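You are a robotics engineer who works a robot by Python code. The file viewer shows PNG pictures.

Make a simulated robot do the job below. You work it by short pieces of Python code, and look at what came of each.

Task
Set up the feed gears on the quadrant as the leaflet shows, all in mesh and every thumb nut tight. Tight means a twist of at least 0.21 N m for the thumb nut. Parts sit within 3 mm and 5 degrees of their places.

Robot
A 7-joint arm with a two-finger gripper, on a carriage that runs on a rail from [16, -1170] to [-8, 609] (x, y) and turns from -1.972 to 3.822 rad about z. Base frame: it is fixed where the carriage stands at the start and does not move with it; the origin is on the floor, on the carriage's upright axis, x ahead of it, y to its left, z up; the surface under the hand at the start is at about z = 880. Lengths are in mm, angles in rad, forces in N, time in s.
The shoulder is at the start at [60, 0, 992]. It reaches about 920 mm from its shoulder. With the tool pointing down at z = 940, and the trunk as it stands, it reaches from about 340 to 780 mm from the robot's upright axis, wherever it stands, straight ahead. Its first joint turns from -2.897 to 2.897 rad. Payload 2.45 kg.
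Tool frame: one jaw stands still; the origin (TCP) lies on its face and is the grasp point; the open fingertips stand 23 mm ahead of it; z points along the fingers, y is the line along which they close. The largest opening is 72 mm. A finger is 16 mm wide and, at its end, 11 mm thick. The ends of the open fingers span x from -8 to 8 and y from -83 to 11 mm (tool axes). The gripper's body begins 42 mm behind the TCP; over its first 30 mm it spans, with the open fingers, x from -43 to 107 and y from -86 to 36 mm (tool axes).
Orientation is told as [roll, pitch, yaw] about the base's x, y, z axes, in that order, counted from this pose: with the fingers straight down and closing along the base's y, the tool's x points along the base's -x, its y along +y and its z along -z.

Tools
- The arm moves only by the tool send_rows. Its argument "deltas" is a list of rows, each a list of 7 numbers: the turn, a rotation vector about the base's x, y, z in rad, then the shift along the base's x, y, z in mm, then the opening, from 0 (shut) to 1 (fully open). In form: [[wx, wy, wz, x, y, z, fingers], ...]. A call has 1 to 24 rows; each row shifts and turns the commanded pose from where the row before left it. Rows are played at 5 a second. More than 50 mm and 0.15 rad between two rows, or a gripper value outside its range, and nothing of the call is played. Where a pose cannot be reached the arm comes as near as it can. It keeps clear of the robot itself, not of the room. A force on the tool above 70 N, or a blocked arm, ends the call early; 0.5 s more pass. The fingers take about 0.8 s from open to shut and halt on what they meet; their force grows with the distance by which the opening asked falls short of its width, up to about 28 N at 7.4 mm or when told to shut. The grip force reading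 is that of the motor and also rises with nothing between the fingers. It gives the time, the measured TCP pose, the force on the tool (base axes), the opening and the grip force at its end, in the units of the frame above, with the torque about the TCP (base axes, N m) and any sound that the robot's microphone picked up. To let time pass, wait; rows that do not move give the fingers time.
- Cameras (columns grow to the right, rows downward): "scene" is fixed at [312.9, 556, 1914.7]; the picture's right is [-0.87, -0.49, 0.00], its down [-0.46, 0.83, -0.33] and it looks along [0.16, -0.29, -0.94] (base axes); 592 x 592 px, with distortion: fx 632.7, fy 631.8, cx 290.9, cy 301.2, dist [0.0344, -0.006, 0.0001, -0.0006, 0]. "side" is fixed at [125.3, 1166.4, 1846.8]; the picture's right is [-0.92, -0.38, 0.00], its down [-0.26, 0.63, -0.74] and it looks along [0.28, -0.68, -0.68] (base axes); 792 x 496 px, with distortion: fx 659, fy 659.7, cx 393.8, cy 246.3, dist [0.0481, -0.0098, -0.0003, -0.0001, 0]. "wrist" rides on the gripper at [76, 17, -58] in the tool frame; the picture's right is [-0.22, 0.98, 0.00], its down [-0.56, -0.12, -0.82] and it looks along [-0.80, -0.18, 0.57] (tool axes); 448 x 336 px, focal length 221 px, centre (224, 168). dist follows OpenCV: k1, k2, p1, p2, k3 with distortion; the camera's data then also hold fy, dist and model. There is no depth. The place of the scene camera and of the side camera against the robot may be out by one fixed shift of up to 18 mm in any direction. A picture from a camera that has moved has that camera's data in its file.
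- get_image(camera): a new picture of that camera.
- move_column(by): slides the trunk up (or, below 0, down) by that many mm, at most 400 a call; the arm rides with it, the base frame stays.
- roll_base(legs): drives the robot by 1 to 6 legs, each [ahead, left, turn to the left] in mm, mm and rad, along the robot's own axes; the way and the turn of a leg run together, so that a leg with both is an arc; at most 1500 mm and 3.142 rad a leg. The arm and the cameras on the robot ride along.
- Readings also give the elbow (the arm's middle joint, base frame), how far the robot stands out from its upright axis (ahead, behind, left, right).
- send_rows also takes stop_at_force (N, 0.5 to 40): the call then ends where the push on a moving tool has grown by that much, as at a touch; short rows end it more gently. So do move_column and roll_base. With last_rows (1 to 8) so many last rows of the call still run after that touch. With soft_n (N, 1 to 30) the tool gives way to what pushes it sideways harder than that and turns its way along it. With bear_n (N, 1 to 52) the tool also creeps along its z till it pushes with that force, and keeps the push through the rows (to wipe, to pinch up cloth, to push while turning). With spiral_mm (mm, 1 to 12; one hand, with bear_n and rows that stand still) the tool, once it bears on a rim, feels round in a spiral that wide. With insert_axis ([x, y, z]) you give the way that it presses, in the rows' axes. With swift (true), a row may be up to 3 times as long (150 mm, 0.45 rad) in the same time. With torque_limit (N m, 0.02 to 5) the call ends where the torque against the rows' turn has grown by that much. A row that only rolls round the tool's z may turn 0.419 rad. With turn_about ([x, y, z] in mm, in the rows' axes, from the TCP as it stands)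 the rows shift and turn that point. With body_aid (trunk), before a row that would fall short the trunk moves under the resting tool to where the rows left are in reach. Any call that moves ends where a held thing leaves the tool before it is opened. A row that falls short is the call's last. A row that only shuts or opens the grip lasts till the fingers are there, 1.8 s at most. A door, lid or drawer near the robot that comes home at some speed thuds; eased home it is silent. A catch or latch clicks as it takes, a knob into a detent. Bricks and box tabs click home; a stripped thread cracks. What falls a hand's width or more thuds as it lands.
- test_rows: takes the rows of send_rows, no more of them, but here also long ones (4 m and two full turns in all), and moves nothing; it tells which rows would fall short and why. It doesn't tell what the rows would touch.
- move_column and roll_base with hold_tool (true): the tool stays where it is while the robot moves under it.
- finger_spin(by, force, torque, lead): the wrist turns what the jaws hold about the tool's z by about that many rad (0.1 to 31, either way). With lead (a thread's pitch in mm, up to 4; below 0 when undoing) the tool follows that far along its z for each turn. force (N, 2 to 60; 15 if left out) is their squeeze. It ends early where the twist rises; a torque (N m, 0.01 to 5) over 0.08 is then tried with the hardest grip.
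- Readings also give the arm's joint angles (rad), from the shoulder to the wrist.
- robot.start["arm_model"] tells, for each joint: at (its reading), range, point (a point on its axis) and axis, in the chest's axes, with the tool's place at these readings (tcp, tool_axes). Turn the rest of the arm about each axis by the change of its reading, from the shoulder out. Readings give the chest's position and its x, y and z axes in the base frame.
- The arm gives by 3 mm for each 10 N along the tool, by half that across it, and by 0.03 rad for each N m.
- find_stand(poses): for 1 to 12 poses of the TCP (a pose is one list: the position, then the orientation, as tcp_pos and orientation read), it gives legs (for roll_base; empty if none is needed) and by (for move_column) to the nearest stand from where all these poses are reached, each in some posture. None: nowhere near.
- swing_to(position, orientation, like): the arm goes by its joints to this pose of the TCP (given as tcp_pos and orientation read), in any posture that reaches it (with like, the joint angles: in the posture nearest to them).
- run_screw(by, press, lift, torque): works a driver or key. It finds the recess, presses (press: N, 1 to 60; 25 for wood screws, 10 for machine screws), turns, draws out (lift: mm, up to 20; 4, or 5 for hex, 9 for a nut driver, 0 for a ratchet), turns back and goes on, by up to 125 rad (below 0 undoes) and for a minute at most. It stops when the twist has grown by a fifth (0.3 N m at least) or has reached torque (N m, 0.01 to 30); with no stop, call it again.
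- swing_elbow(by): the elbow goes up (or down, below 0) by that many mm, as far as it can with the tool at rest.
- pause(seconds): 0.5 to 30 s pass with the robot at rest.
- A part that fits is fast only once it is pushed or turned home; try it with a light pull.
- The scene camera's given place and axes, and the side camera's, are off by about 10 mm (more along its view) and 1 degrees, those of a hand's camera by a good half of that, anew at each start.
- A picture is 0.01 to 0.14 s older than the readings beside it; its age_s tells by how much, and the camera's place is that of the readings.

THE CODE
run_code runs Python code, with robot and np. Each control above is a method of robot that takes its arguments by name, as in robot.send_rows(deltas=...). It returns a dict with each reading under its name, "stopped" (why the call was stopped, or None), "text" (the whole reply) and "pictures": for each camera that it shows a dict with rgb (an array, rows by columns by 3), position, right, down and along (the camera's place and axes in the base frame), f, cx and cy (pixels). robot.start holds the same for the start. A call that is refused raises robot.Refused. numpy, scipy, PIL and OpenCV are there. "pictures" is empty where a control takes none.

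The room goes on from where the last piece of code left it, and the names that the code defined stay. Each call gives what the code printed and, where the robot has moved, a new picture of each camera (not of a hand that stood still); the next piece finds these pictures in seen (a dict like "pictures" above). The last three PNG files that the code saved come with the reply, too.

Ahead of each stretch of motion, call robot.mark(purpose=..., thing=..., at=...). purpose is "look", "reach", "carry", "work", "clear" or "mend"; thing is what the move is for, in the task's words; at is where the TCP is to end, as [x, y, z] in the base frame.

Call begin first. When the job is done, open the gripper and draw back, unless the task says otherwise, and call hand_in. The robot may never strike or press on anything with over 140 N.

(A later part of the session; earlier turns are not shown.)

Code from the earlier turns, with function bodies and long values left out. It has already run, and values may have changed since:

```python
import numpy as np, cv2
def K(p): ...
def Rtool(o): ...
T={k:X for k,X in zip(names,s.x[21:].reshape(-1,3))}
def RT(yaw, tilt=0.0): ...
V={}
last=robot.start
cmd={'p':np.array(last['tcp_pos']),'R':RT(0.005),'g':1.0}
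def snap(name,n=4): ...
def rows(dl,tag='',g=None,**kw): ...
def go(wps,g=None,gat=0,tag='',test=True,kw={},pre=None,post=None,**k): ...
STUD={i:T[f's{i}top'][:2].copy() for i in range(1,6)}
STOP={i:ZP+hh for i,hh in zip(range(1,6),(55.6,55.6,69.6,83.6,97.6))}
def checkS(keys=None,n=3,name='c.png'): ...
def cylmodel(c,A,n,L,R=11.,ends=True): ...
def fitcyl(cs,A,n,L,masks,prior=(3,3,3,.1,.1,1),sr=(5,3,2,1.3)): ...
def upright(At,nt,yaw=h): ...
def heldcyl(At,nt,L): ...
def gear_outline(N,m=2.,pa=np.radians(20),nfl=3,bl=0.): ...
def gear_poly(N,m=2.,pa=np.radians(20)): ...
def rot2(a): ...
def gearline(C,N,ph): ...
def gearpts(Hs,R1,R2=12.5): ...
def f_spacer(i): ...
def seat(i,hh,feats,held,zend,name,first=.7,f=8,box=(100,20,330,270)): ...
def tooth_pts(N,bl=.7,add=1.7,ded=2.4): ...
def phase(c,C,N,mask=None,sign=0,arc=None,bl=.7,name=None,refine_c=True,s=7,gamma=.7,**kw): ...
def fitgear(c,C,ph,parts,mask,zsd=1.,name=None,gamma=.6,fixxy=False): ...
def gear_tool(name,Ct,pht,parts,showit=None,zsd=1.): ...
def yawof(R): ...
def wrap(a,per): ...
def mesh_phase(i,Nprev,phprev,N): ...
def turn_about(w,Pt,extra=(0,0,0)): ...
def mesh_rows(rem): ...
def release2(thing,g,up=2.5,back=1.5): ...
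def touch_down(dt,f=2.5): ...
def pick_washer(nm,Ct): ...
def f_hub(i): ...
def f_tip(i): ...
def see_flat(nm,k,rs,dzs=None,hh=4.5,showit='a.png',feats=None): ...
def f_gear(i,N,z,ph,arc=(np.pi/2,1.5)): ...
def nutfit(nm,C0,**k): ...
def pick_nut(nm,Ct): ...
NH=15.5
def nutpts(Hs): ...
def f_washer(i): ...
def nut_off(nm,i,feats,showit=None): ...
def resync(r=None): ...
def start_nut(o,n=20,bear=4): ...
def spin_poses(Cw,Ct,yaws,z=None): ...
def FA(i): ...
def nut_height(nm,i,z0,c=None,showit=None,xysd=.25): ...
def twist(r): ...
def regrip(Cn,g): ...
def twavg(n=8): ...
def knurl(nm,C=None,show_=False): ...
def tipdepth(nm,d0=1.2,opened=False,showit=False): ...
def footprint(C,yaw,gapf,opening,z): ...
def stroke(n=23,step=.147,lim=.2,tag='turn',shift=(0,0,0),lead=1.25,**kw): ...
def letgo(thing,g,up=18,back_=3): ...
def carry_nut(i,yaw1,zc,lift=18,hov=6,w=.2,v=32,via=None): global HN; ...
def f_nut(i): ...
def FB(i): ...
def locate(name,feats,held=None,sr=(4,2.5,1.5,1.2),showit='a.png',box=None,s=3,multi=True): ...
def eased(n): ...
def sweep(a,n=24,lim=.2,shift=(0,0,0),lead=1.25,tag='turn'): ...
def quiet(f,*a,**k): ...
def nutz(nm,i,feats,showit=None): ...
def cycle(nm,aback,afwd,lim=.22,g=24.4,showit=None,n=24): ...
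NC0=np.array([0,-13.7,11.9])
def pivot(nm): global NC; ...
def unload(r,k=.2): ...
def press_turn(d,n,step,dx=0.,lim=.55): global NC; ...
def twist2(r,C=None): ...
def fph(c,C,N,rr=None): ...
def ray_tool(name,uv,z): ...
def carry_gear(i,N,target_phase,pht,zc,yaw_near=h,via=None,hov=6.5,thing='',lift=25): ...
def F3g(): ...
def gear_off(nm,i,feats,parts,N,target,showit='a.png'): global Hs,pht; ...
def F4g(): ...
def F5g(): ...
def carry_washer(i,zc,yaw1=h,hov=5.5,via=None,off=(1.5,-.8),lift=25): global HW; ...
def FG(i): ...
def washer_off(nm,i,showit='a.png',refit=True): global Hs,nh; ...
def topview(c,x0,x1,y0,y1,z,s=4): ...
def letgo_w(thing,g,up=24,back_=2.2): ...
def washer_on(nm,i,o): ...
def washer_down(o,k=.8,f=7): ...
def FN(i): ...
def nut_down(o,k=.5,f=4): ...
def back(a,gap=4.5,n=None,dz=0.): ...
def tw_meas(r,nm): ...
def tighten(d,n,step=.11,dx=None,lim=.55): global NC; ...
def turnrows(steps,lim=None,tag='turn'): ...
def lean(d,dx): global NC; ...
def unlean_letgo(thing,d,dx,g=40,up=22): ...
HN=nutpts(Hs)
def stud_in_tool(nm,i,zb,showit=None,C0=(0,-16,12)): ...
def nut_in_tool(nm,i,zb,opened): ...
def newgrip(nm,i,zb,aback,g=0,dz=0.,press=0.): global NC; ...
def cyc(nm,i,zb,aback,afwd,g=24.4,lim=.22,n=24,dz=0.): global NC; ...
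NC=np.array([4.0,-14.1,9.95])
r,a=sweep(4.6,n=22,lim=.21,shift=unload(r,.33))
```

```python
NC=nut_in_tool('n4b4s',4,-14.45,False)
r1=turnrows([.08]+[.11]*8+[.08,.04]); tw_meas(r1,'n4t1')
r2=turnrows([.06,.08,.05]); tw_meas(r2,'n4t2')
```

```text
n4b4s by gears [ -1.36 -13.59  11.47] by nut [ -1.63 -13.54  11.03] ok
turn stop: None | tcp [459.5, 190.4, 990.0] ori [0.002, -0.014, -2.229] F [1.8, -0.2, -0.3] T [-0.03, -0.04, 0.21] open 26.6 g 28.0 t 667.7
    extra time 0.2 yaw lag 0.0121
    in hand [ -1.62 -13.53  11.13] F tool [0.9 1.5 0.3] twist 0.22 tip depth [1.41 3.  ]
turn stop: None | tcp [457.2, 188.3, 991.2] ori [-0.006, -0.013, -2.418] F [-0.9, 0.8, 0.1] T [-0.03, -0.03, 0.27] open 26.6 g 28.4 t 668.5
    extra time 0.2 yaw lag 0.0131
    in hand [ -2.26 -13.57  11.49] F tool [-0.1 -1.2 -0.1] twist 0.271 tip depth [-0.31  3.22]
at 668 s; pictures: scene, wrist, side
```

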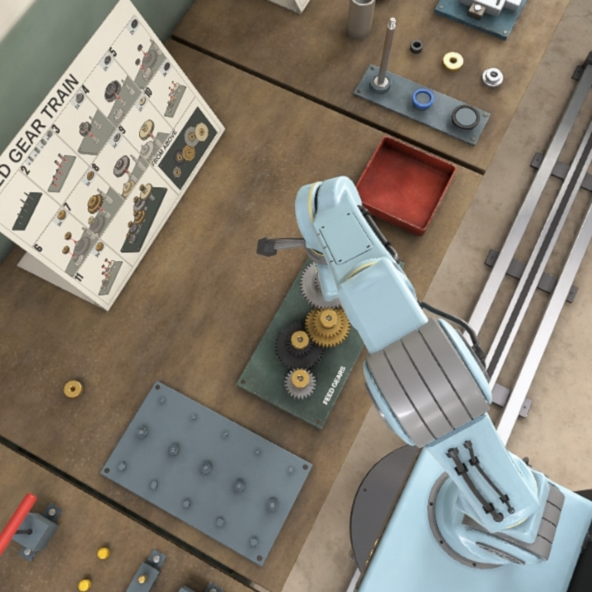

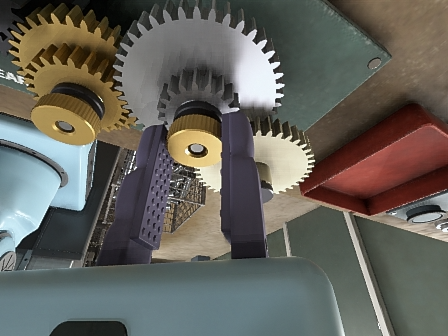

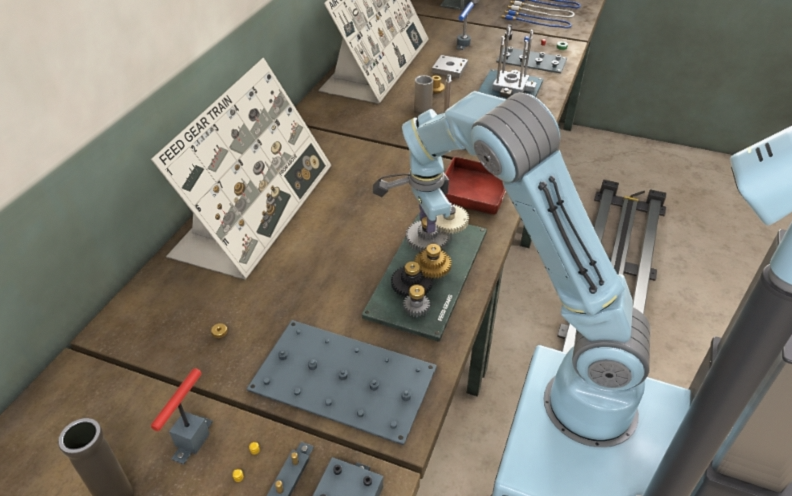

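```python
def wphase(nm,i):
    keep=cmd['R'].copy(); cmd['R']=V[nm]['cR']; F=FN(i) if i>2 else FA(1); cmd['R']=keep
    C,_=quiet(nutfit,nm,[0,-14,11.7],sr=(4,3,2,1.5,1),showit=None)
    c,tp,tR=quiet(locate,nm,F,held=nutpts(C),showit=None); yaw=yawof(tR)
    th,s,B=knurl(nm,C);w=np.hanning(len(s));A=(s*w*np.exp(-1j*48*th)).sum()
    print(nm,'yaw',round(yaw,4),'amp',abs(A).round(1),'tool phase',np.angle(A).round(2),'world phase',round(wrap(np.angle(A)+48*yaw,2*np.pi),2))
for nm,i in(('n4b4s',4),('n4t1',4),('n4t2',4),('n1t0',1),('n1t1',1),('n1t2',1),('n1t3',1),('n1r2',1),('n1r3',1),('n1r4',1),('n3t1',3),('n3t2',3)): wphase(nm,i)
```

```text
n4b4s yaw -1.16 amp 3.8 tool phase -2.94 world phase -2.07
n4t1 yaw -2.2287 amp 3.7 tool phase -0.69 world phase -0.86
n4t2 yaw -2.418 amp 3.4 tool phase 0.37 world phase -2.6
n1t0 yaw -0.8966 amp 3.2 tool phase 2.42 world phase -2.91
n1t1 yaw -1.5336 amp 6.8 tool phase -0.95 world phase 0.84
n1t2 yaw -1.5437 amp 5.3 tool phase -0.55 world phase 0.75
n1t3 yaw -1.9383 amp 7.2 tool phase 2.38 world phase -2.7
n1r2 yaw -0.9032 amp 3.3 tool phase -3.09 world phase -2.46
n1r3 yaw -1.5801 amp 6.1 tool phase -1.76 world phase -2.2
n1r4 yaw -1.7785 amp 6.2 tool phase 0.14 world phase 2.74
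n3t1 yaw -1.2415 amp 4.5 tool phase -2.71 world phase 0.53
n3t2 yaw -1.8738 amp 6.6 tool phase 2.25 world phase 0.28
at 668 s; pictures: none, as the robot has not moved
```

```python
r=letgo('thumb nut on stud 4',40,up=24)
Sn,Dn=checkS(['nutB'])
R=RT(.45);P=T['nutB']+R[:,1]*16.6+[0,0,12+26]+[1,0,0]
robot.mark(purpose='reach',thing='thumb nut for stud 5',at=(P-[0,0,26]).round(1).tolist())
# take the true tilt out of my record of the commanded pose
p0=cmd['p'].copy();y0=yawof(cmd['R'])
wps=[(p0+[10,10,10],RT(y0+.05)),(np.r_[p0[:2]*.55+P[:2]*.45,1015],RT(y0*.5+.45*.5)),(np.r_[P[:2]+[-25,-22],985],RT(.3)),(np.r_[P[:2],P[2]+24],R),(P,R)]
r=go(wps,v=38,w=.147,blend=28)
Ct,e,n=see_flat('nB0','nutB',[13.8,4.3],hh=15)
```

```text
stop: None | tcp [459.2, 185.2, 1017.9] ori [-0.006, -0.012, -2.431] F [-0.3, 1.1, -0.3] T [0.0, -0.03, 0.02] open 39.7 g 0.1 t 670.0
    cmd [ 459.7  185.6 1014.7] meas-cmd [-0.5 -0.4  3.2]
{'nutB': [1.0, 0.97]}
 stop: None | tcp [727.2, 561.8, 934.7] ori [-0.004, 0.006, 0.453] F [-0.2, 0.5, 0.0] T [0.0, -0.04, 0.02] open 39.7 g 0.1 t 675.0
    cmd [727.8 562.4 933.9] meas-cmd [-0.6 -0.6  0.8]
    q [-0.225, 1.049, 0.038, 0.782, -0.503, 1.569, -0.654] trunk [-475.0, 115.0]
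nutB [737.09 545.02 895.91] map [734.  547.5 895.9] e 0.24 115 tool [ -1.38 -18.09  37.6 ]
at 675 s; pictures: scene, wrist, side, a.png
```

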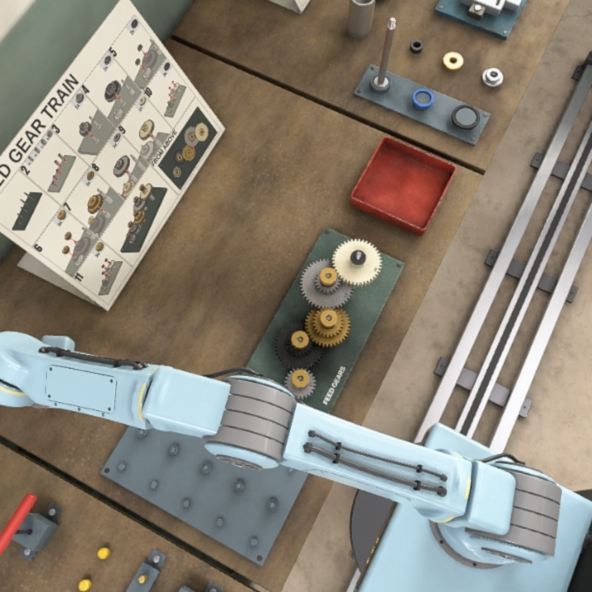

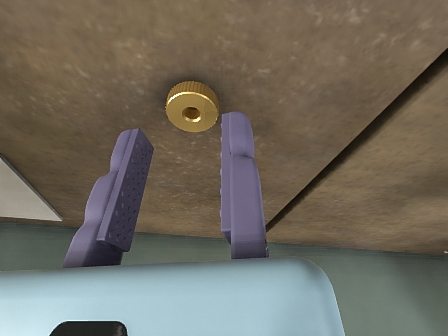

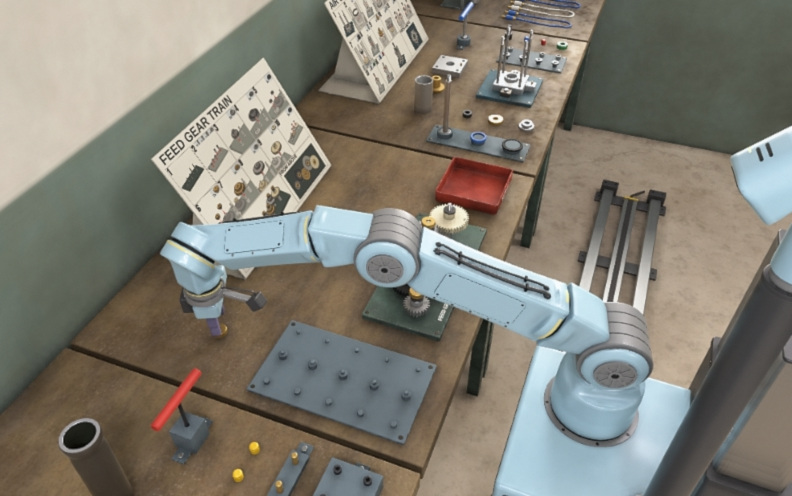

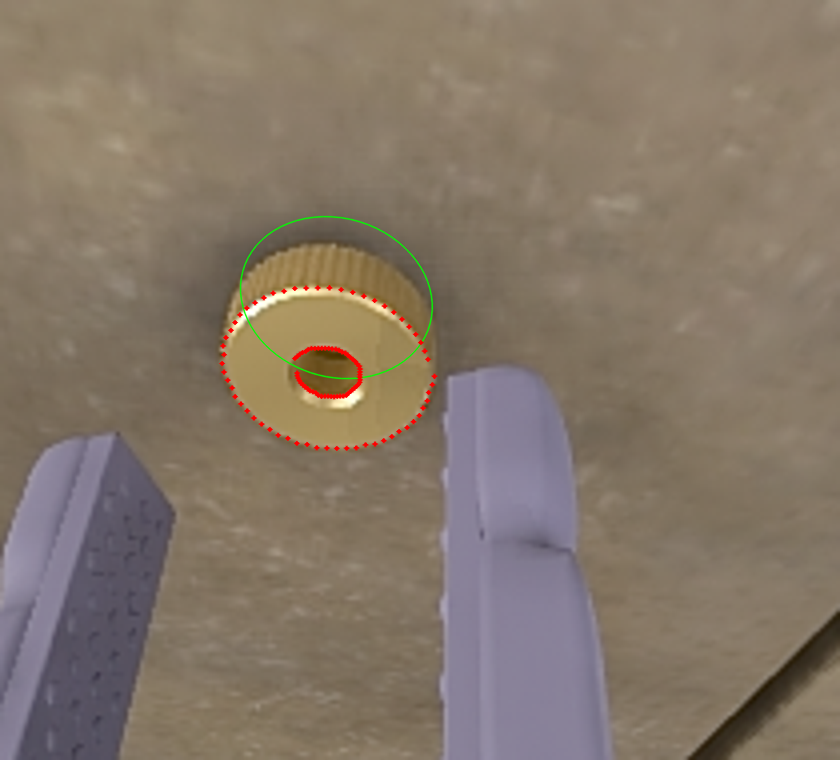

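```python
Hs,nh=pick_nut('nB',Ct+[-.6,0,1.0])
assert abs(Hs[0])<1.8
wps=carry_nut(5,2.0,1016,hov=7,via=None)
wps=[(p+([1.2,-2.0,0] if k>=2 else 0),R) for k,(p,R) in enumerate(wps)]
r=go(wps,w=.14,v=38,blend=24)
snap('n5h'); Hs2,_=nutfit('n5h',Hs,zsd=.3,showit=None)
c,tp,tR=locate('n5h',FN(5),held=HN,showit='a.png')
o=(tp+tR@(Hs+NH*nh))-np.r_[STUD[5],STOP[5]];print(o.round(2))
```

```text
stop: None | tcp [728.9, 563.0, 908.1] ori [-0.003, 0.006, 0.453] F [0.1, 0.3, -0.3] T [0.0, 0.0, -0.01] open 39.7 g 0.1 t 676.8
    cmd [729.5 561.6 907.3] meas-cmd [-0.6  1.4  0.8]
in hand [ -0.52 -18.02  12.14] [-0.004  0.     1.   ] dr [0.18 0.07] med 0.21 114
 stop: None | tcp [730.7, 559.2, 908.8] ori [-0.003, 0.006, 0.453] F [-0.2, 0.2, 1.0] T [0.04, -0.01, 0.01] open 26.9 g 28.0 t 677.9
    ['mean force: [-0.13, 0.2, -0.09]']
    cmd [731.6 558.4 907.3] meas-cmd [-0.9  0.8  1.5]
in hand [ -0.51 -13.67  11.97] [-0.003 -0.     1.   ] dr [0.09 0.08] med 0.23 96
 stop: None | tcp [405.8, 135.3, 1025.7] ori [-0.004, 0.002, 2.003] F [0.2, 0.8, -0.7] T [-0.02, 0.01, 0.0] open 26.9 g 27.8 t 682.2
    cmd [ 407.7  136.5 1026.2] meas-cmd [-1.9 -1.2 -0.5]
    q [0.852, 0.298, 0.255, 1.918, -0.386, 1.089, -2.843] trunk [-475.0, 115.0]
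in hand [ -0.59 -13.63  12.04] [-0.003 -0.     1.   ] dr [0.04 0.17] med 0.26 84
n5h tool [ 404.84  135.9  1025.68] sd [0.16 0.13 0.21] vis-read [-0.96  0.6  -0.02] vis-cmd [-2.9  -0.57 -0.47] rot [-0.003  -0.0017  0.0029] n 309 med 0.18
[-1.39 -2.98  6.53]
at 682 s; pictures: scene, wrist, side, c.png, b.png, a.png
```

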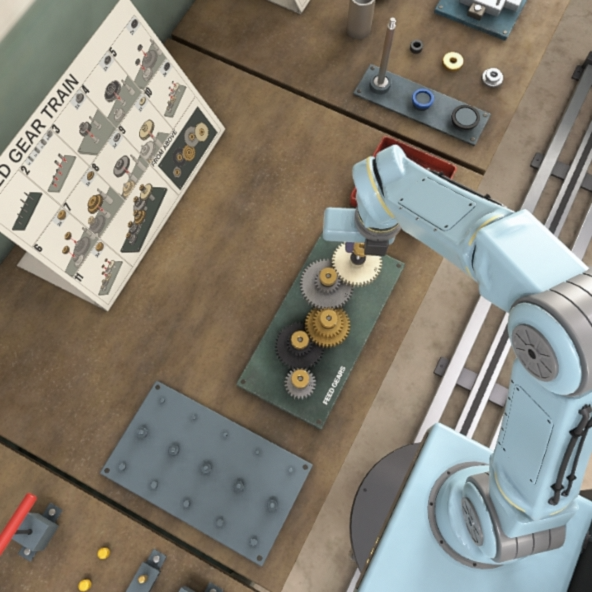

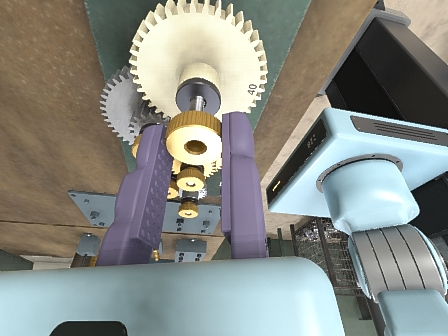

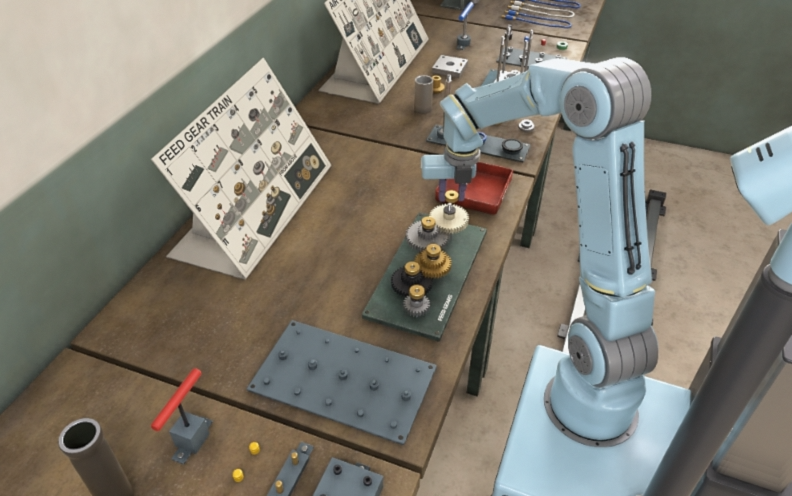

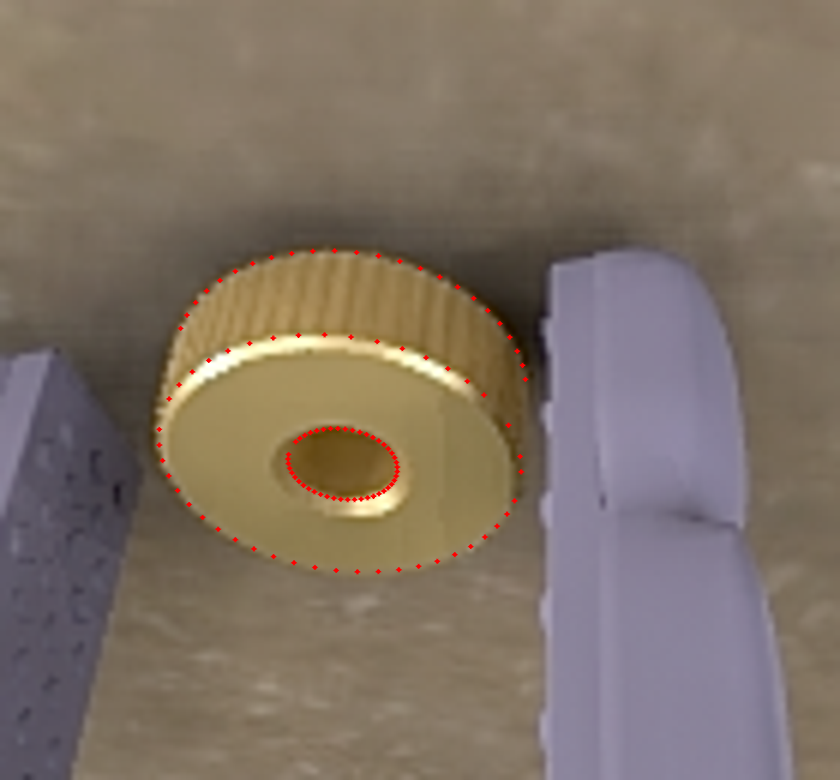

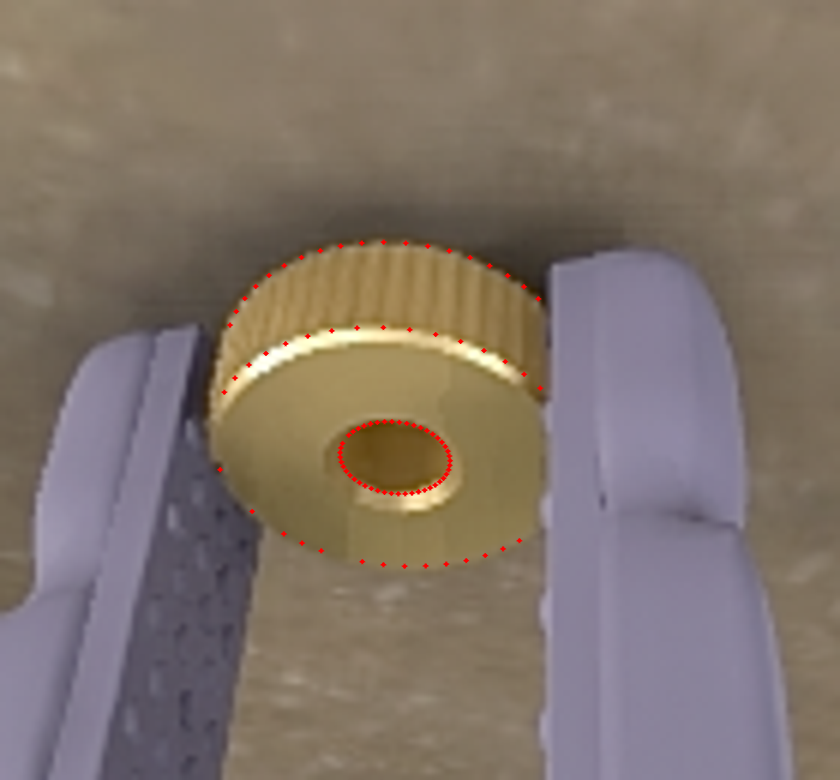

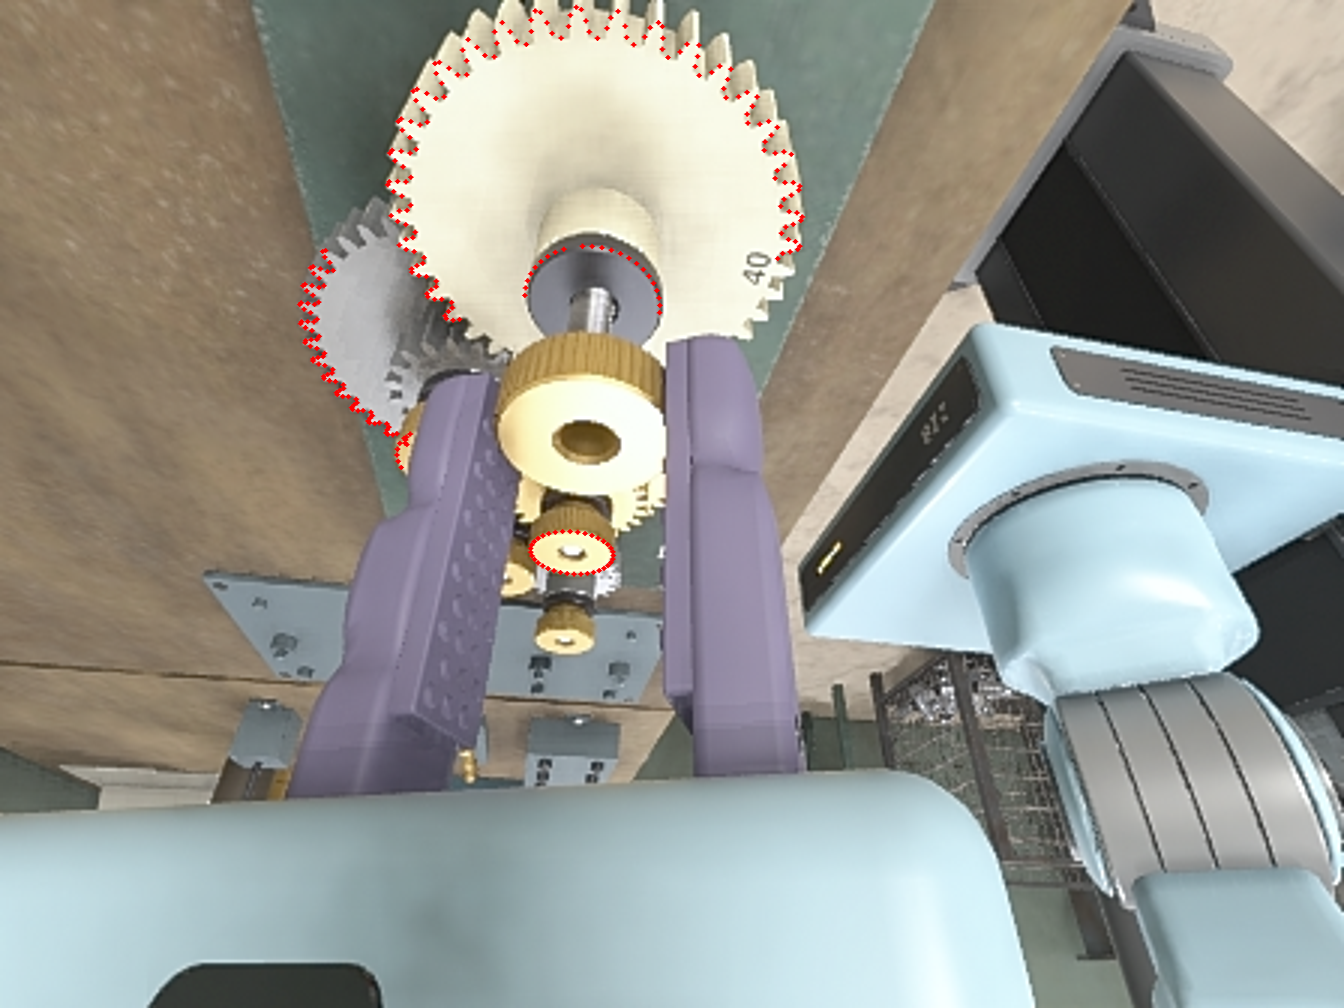

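```python
print(o)
r=rows([(-o[0]*.6,-o[1]*.7,-(o[2]-1.5)*.5),(0,0,-(o[2]-1.5)*.5)],stop_at_force=4)
o=nut_off('n5a',5,FN(5))
print(o)
```

```text
[-1.38515105 -2.97927282  6.52796085]
 stop: None | tcp [408.4, 138.9, 1021.7] ori [-0.004, 0.003, 1.999] F [-0.1, -0.5, -0.5] T [0.02, 0.02, -0.01] open 26.9 g 28.0 t 683.1
    cmd [ 408.6  138.6 1021.1] meas-cmd [-0.2  0.3  0.6]
n5a tool [ 406.61  139.3  1020.38] sd [0.15 0.12 0.2 ] vis-read [-1.79  0.4  -1.32] vis-cmd [-1.96  0.75 -0.75] rot [-0.0021 -0.0029  0.0012] n 306 med 0.18
nut off [0.42 0.43 1.25]
[0.42428573 0.42831459 1.24946565]
at 683 s; pictures: scene, wrist, side
```

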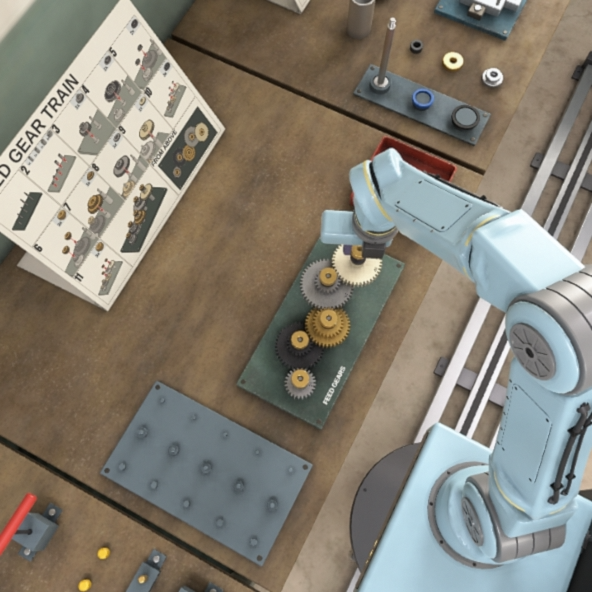

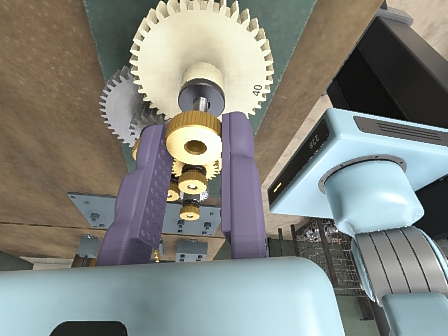

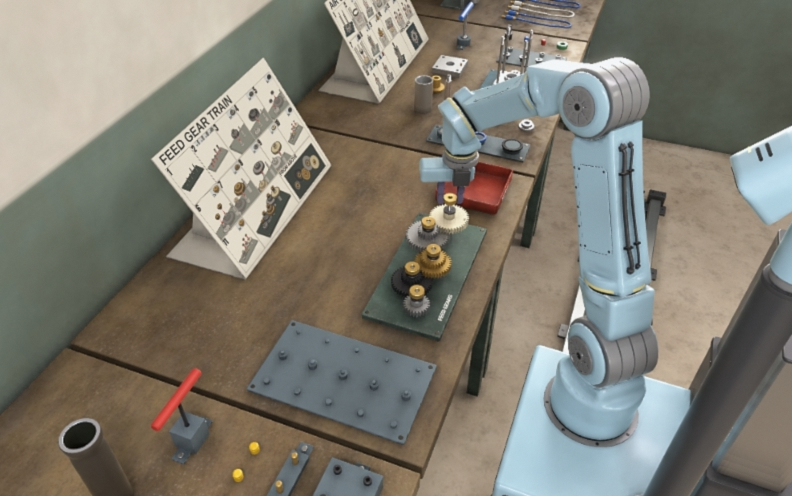

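```python
r=nut_down(o,k=0.3)
o=nut_off('n5b',5,FN(5))
print(o)
```

```text
stop: stopped in row 8: the force on the tool changed by as much as was asked; the commanded pose now lies on the ro | tcp [407.2, 138.2, 1011.3] ori [-0.002, 0.003, 1.999] F [0.4, -0.4, -0.7] T [-0.02, 0.03, 0.0] open 26.9 g 28.2 t 685.3
    cmd [ 408.4  138.4 1011.3] meas-cmd [-1.2 -0.2  0. ]
n5b tool [ 406.24  139.29 1009.96] sd [0.14 0.11 0.18] vis-read [-0.96  1.09 -1.34] vis-cmd [-2.21  0.86 -1.34] rot [-0.0034 -0.001   0.0012] n 302 med 0.17
nut off [-0.    0.38 -9.2 ]
[-0.00102724  0.3782269  -9.20129491]
at 685 s; pictures: scene, wrist, side
```

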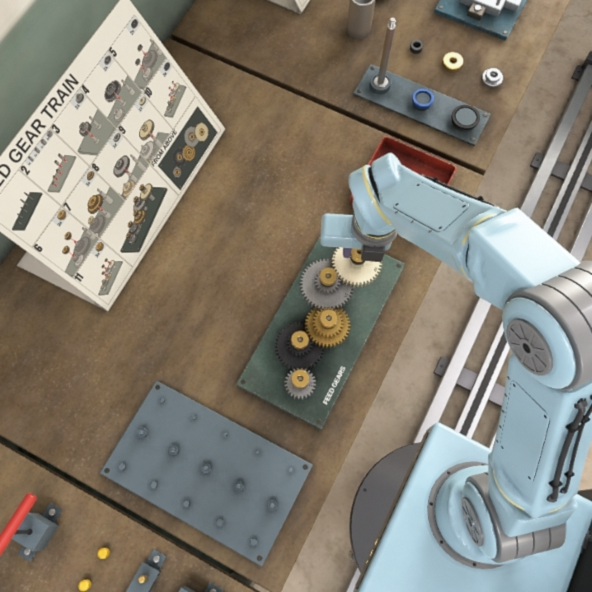

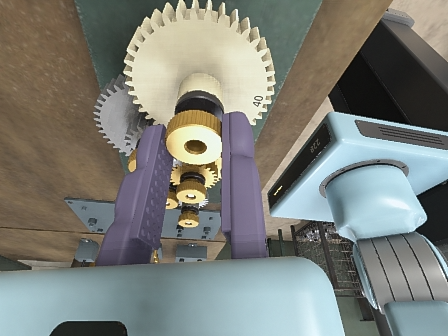

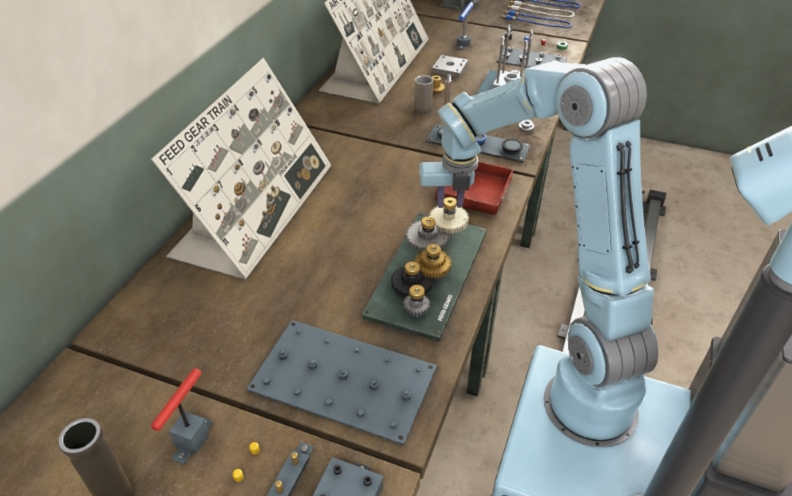

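```python
print(last['joint angles'], robot.start['arm_model']['joints'][6] if 'joints' in robot.start['arm_model'] else '')
robot.mark(purpose='work',thing='thumb nut on stud 5',at=[float(STUD[5][0]),float(STUD[5][1]),1006.0])
NC=np.array([Hs[0],-13.6,Hs[2]])
r,a=sweep(5.8,lim=.22,shift=(0,0,-1.2))
oz=nutz('n5s0',5,FN(5))
```

```text
[0.843, 0.318, 0.253, 1.946, -0.379, 1.037, -2.808] 
turn stop: None | tcp [411.5, 133.4, 1009.0] ori [-0.001, 0.004, 2.485] F [-0.9, -2.8, 4.2] T [-0.01, 0.05, 0.03] open 26.9 g 28.0 t 690.8
    turned 5.8 twist 0.042 q7 2.279 elbow [283.8, 396.6, 1330.3] meas-cmd [-1.2 -0.1  0.1]
n5s0 in hand [ -0.52 -13.62  12.12] nut bottom vs tip [ -0.11   0.35 -10.79]
at 691 s; pictures: scene, wrist, side
```

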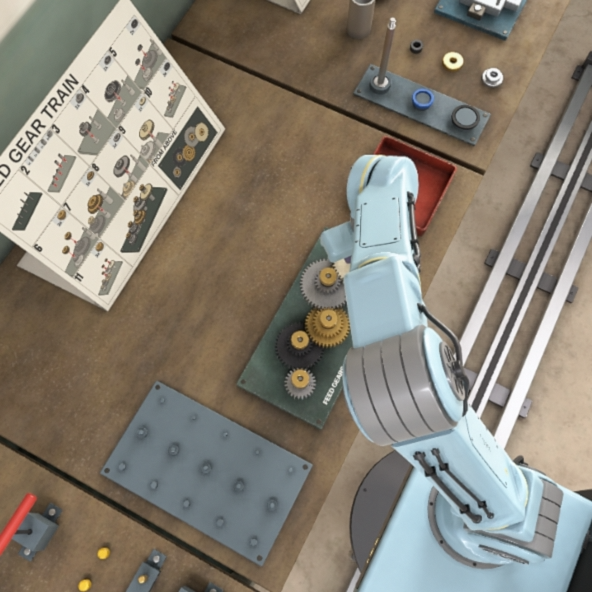

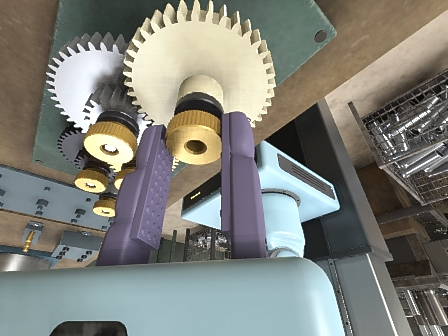

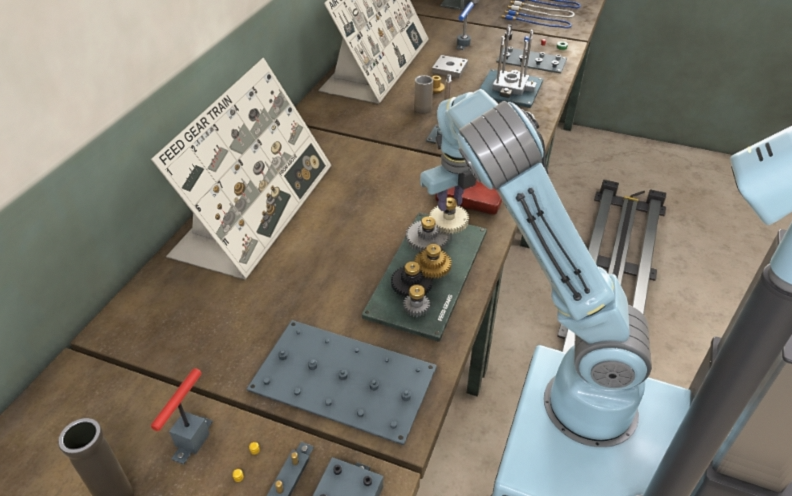

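```python
zb=-10.7
r,zb=cyc('n5c1',5,zb,5.7,5.7,dz=0.5)
print(zb)
```

```text
back stop: None | tcp [402.8, 139.0, 1007.0] ori [0.005, 0.003, 1.91] F [-1.0, 0.6, -0.4] T [0.02, -0.01, -0.04] open 36.8 g 0.2 t 696.6
    cmd [ 403.3  138.6 1009.4] meas-cmd [-0.5  0.4 -2.4]
    q [0.833, 0.314, 0.236, 1.96, -0.377, 1.025, -2.717] elbow [172.8, 280.7, 1367.3]
    n5c1 by gears [  0.28 -17.59  10.22] by nut [ -0.03 -17.95  10.21] ok
grip stop: None | tcp [405.8, 139.3, 1007.8] ori [-0.002, 0.003, 1.906] F [2.6, 0.2, 0.8] T [-0.02, -0.01, -0.01] open 27.1 g 9.0 t 697.5
    ['mean force: [2.09, 0.19, -0.26]']
    cmd [ 407.2  139.9 1010.5] meas-cmd [-1.4 -0.6 -2.7]
    n5c1g by gears [  0.56 -13.75  10.47] by nut [  0.47 -13.77  10.14] ok
turn stop: None | tcp [411.7, 133.6, 1006.3] ori [-0.001, 0.001, 2.487] F [-1.4, 1.2, -0.7] T [-0.03, 0.04, 0.03] open 27.1 g 9.2 t 702.7
    turned 5.7 twist 0.005 q7 2.271 elbow [281.7, 398.0, 1329.5] meas-cmd [-0.2  0.3 -3. ]
    end: by gears [  0.39 -13.53  11.19] by nut [  0.24 -13.75  11.17] expected bottom -11.83 seen -11.81
-11.834299999999999
at 703 s; pictures: scene, wrist, side
```

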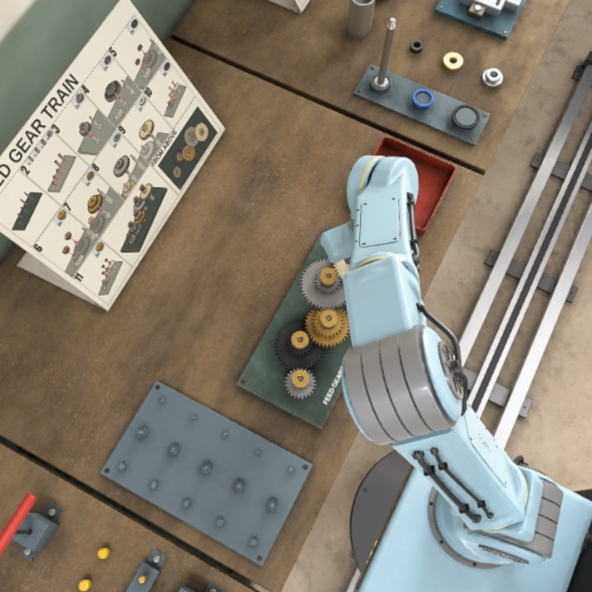

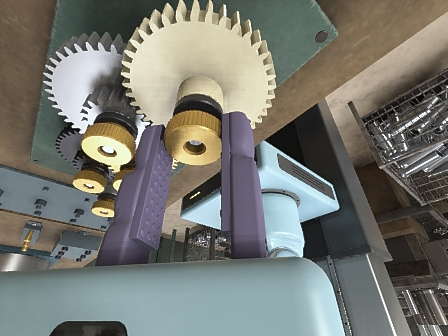

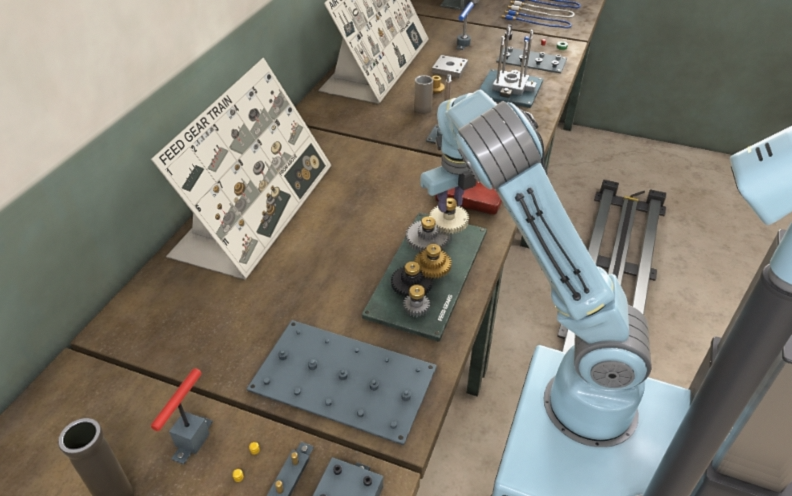

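```python
r,zb=cyc('n5c2',5,zb,5.7,5.7,dz=0.5)
print(zb, tipdepth('n5c2s',4.0)[0])
```

```text
back stop: None | tcp [403.8, 138.9, 1008.8] ori [0.004, 0.008, 1.911] F [1.4, 0.6, 0.6] T [0.0, -0.03, -0.03] open 37.1 g 0.1 t 708.1
    cmd [ 403.2  137.8 1009.8] meas-cmd [ 0.6  1.1 -1. ]
    q [0.831, 0.311, 0.236, 1.96, -0.377, 1.025, -2.721] elbow [169.4, 285.4, 1365.2]
    n5c2 by gears [ -0.12 -17.47  12.41] by nut [ -0.49 -17.76  12.53] ok
grip stop: None | tcp [408.1, 140.7, 1009.2] ori [0.001, 0.0, 1.912] F [2.6, 1.1, 1.4] T [0.05, -0.05, -0.03] open 27.1 g 10.7 t 709.0
    ['mean force: [1.39, 1.89, 2.79]']
    cmd [ 406.8  139.3 1009.5] meas-cmd [ 1.3  1.4 -0.3]
    n5c2g by gears [ -0.16 -13.51  12.69] by nut [ -0.32 -13.75  12.39] ok
turn stop: None | tcp [410.9, 133.3, 1007.3] ori [-0.001, 0.004, 2.492] F [-0.1, -0.3, -1.0] T [0.03, 0.0, 0.0] open 27.1 g 10.6 t 714.2
    turned 5.7 twist 0.001 q7 2.272 elbow [284.7, 397.3, 1331.1] meas-cmd [-0.9 -0.1 -1. ]
    end: by gears [ -0.28 -13.55  12.62] by nut [ -0.52 -13.74  12.73] expected bottom -12.97 seen -13.09
-12.968599999999999 [2.61129675 2.88614861]
at 714 s; pictures: scene, wrist, side
```

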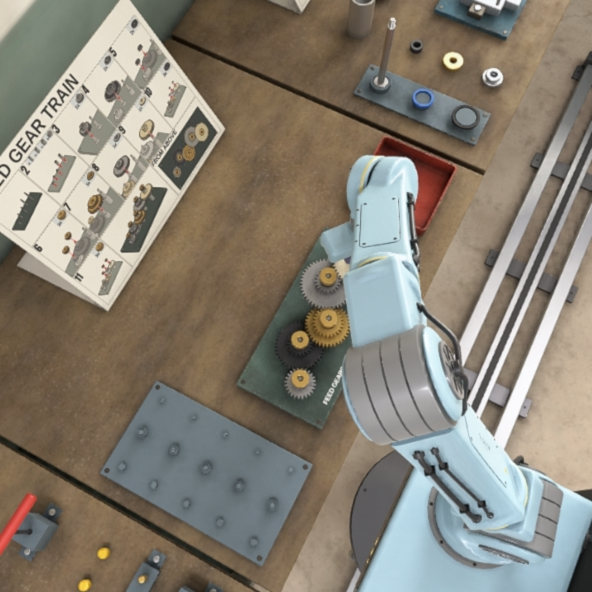

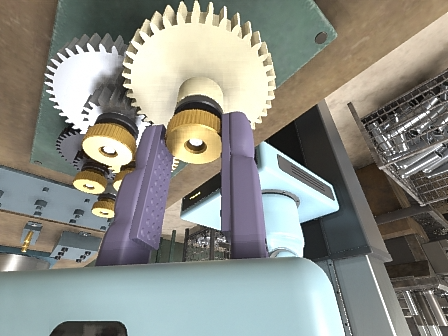

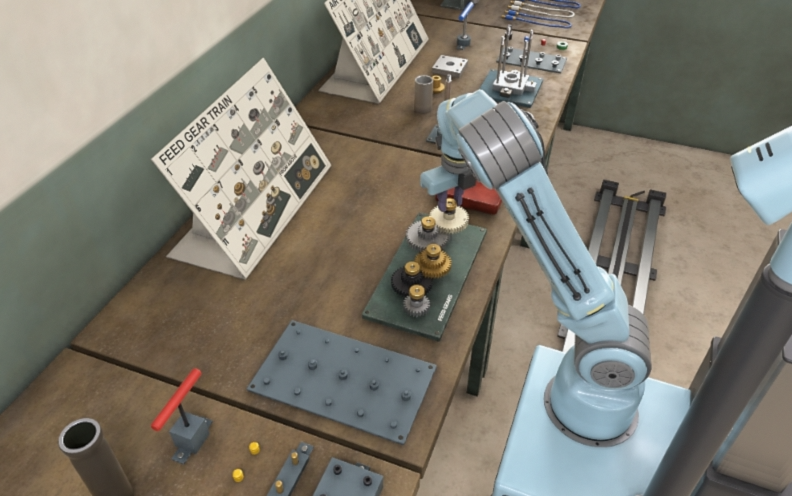

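```python
r,zb=cyc('n5c3',5,zb,5.7,5.5,dz=0.)
print(zb, tipdepth('n5c3s',1.9)[0])
```

```text
back stop: None | tcp [402.2, 138.9, 1008.6] ori [0.003, 0.006, 1.914] F [0.1, -0.6, 0.7] T [-0.02, -0.03, 0.02] open 37.1 g 0.0 t 719.6
    cmd [ 402.5  138.4 1008.3] meas-cmd [-0.3  0.5  0.3]
    q [0.836, 0.311, 0.237, 1.962, -0.377, 1.025, -2.724] elbow [168.2, 283.2, 1368.3]
    n5c3 by gears [ -0.13 -18.63  13.83] by nut [ -0.73 -18.98  14.12] ok
grip stop: None | tcp [406.4, 141.0, 1008.1] ori [0.0, 0.0, 1.915] F [-0.9, -0.6, 0.1] T [0.07, -0.06, -0.01] open 27.6 g 11.4 t 720.6
    ['mean force: [-0.08, -0.07, -0.38]']
    cmd [ 407.3  140.3 1007.1] meas-cmd [-0.9  0.7  1. ]
    n5c3g by gears [  0.36 -13.68  12.83] by nut [ -0.02 -13.96  12.82] ok
turn stop: None | tcp [413.8, 131.8, 1006.7] ori [0.003, 0.001, 2.692] F [-2.9, -2.4, -1.0] T [0.04, -0.01, 0.05] open 27.6 g 10.8 t 725.8
    turned 5.5 twist 0.029 q7 2.133 elbow [273.9, 389.7, 1335.2] meas-cmd [-0.3 -0.5  0.7]
    end: by gears [  0.19 -13.61  12.64] by nut [ -0.05 -13.93  12.65] expected bottom -14.06 seen -14.07
-14.063099999999999 [1.91990602 3.04758386]
at 726 s; pictures: scene, wrist, side
```

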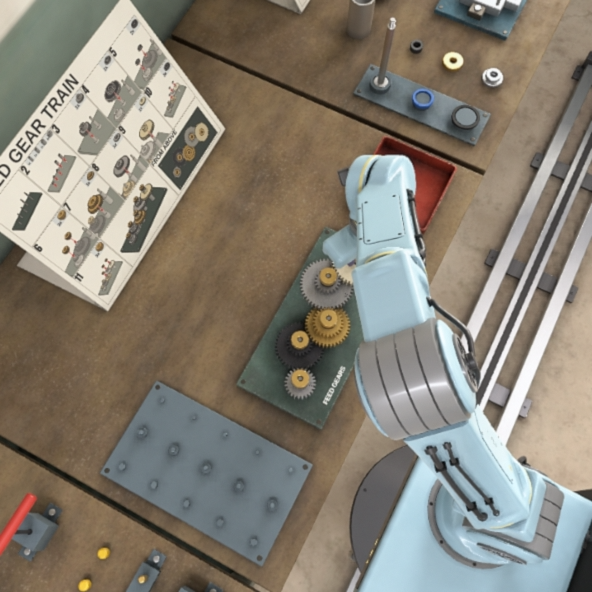

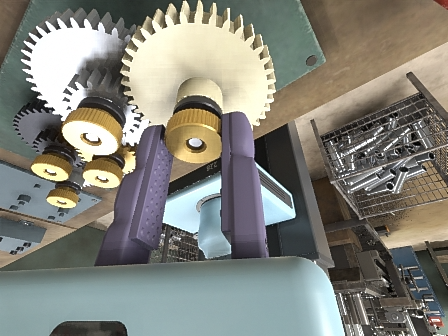

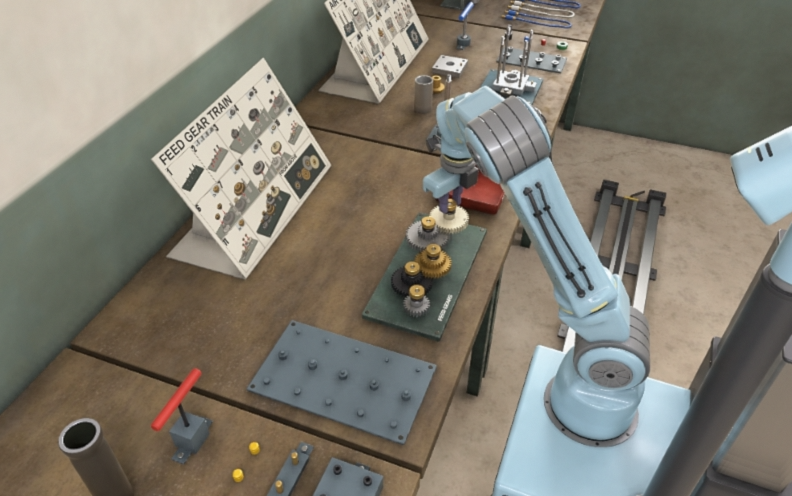

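```python
r=newgrip('n5t',5,zb,5.2,g=0)
r,a=sweep(4.2,n=22,lim=.21,shift=unload(r))
snap('n5ts'); print(tipdepth('n5ts',1.4)[0])
NC=nut_in_tool('n5ts',5,-14.45,False)
```

```text
back stop: None | tcp [402.4, 142.2, 1006.2] ori [-0.005, 0.002, 1.617] F [-0.1, -0.1, 0.0] T [0.01, 0.05, 0.0] open 37.5 g 0.1 t 731.2
    cmd [ 402.   143.9 1006. ] meas-cmd [ 0.4 -1.7  0.2]
    q [0.798, 0.302, 0.195, 1.977, -0.346, 1.009, -2.44] elbow [168.1, 288.8, 1366.9]
    n5t by gears [ -0.47 -18.48  13.4 ] by nut [ -0.96 -18.77  13.5 ] ok
grip stop: None | tcp [406.7, 143.7, 1007.1] ori [-0.005, 0.004, 1.617] F [-0.1, -2.6, 3.2] T [-0.02, 0.0, 0.01] open 26.7 g 27.9 t 732.0
    ['mean force: [-0.7, -1.69, 3.12]']
    cmd [ 406.9  144.5 1005.1] meas-cmd [-0.2 -0.8  2. ]
    n5tg by gears [ -0.21 -13.46  13.55] by nut [ -0.41 -13.57  13.4 ] ok
turn stop: stopped in row 14: the torque grew by the amount asked; the commanded pose is now the measured one | tcp [430.8, 151.5, 1006.4] ori [-0.003, 0.004, -0.947] F [-0.1, 0.1, -0.8] T [0.0, -0.02, -0.09] open 26.7 g 27.8 t 735.8
    turned 2.55 twist -0.088 q7 -0.045 elbow [216.0, 328.7, 1359.1] meas-cmd [0. 0. 0.]
[1.59874275 3.05772853]
    n5ts by gears [ -0.11 -13.65  13.14] by nut [ -0.19 -13.51  12.97] ok
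at 736 s; pictures: scene, wrist, side
```

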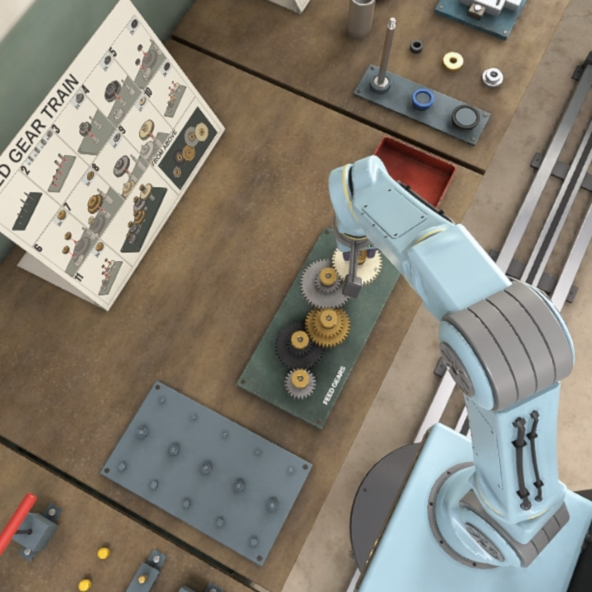

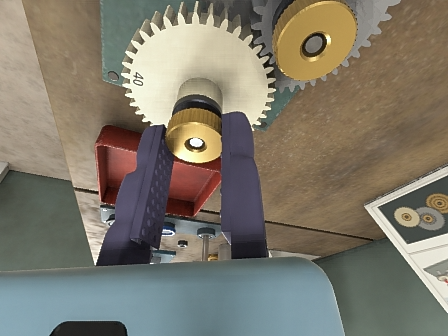

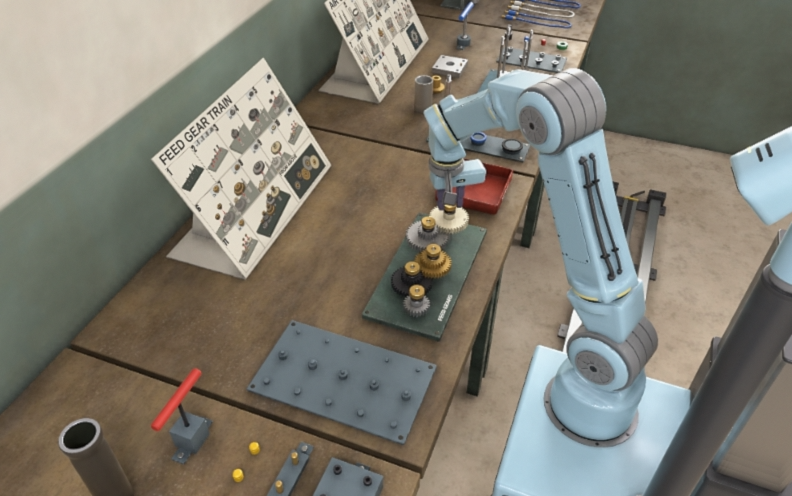

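```python
r1=turnrows([.08]+[.11]*8+[.08,.04]); t1=tw_meas(r1,'n5u')
print(r1['text'])
```

```text
turn stop: None | tcp [432.8, 137.3, 1005.4] ori [-0.002, 0.001, -2.014] F [-1.5, 0.7, -0.5] T [-0.03, -0.01, 0.19] open 26.7 g 27.6 t 738.3
    extra time 0.3 yaw lag 0.013
    in hand [  0.65 -13.56  12.38] F tool [-0.  -1.7  0.5] twist 0.189 tip depth [1.46 3.1 ]
clock: 738.3
tcp_pos: [432.8, 137.3, 1005.4]
orientation: [-0.002, 0.001, -2.014]
contact_force: [-1.5, 0.7, -0.5]
ft_torque: [-0.03, -0.01, 0.19]
opening: 26.7
grasp_force: 27.6
joint angles: [0.169, 0.408, -0.571, 1.878, -0.026, 1.098, 0.859]
elbow: [237.2, 343.6, 1350.3]
joints allow a turn about the tool's z of: [4.014, -4.712]
trunk travel left (down, up): [-475.0, 115.0]
robot x, y, heading: [-5.4, 396.7, 0.006]
stands out: [512.0, 228.0, 425.0, 1776.0]
chest position: [-3.8, 395.5, 991.3]
chest axes: [[1.0, 0.007, 0.0001], [-0.007, 1.0, -0.0001], [-0.0001, 0.0001, 1.0]]
at 738 s; pictures: scene, wrist, side
```

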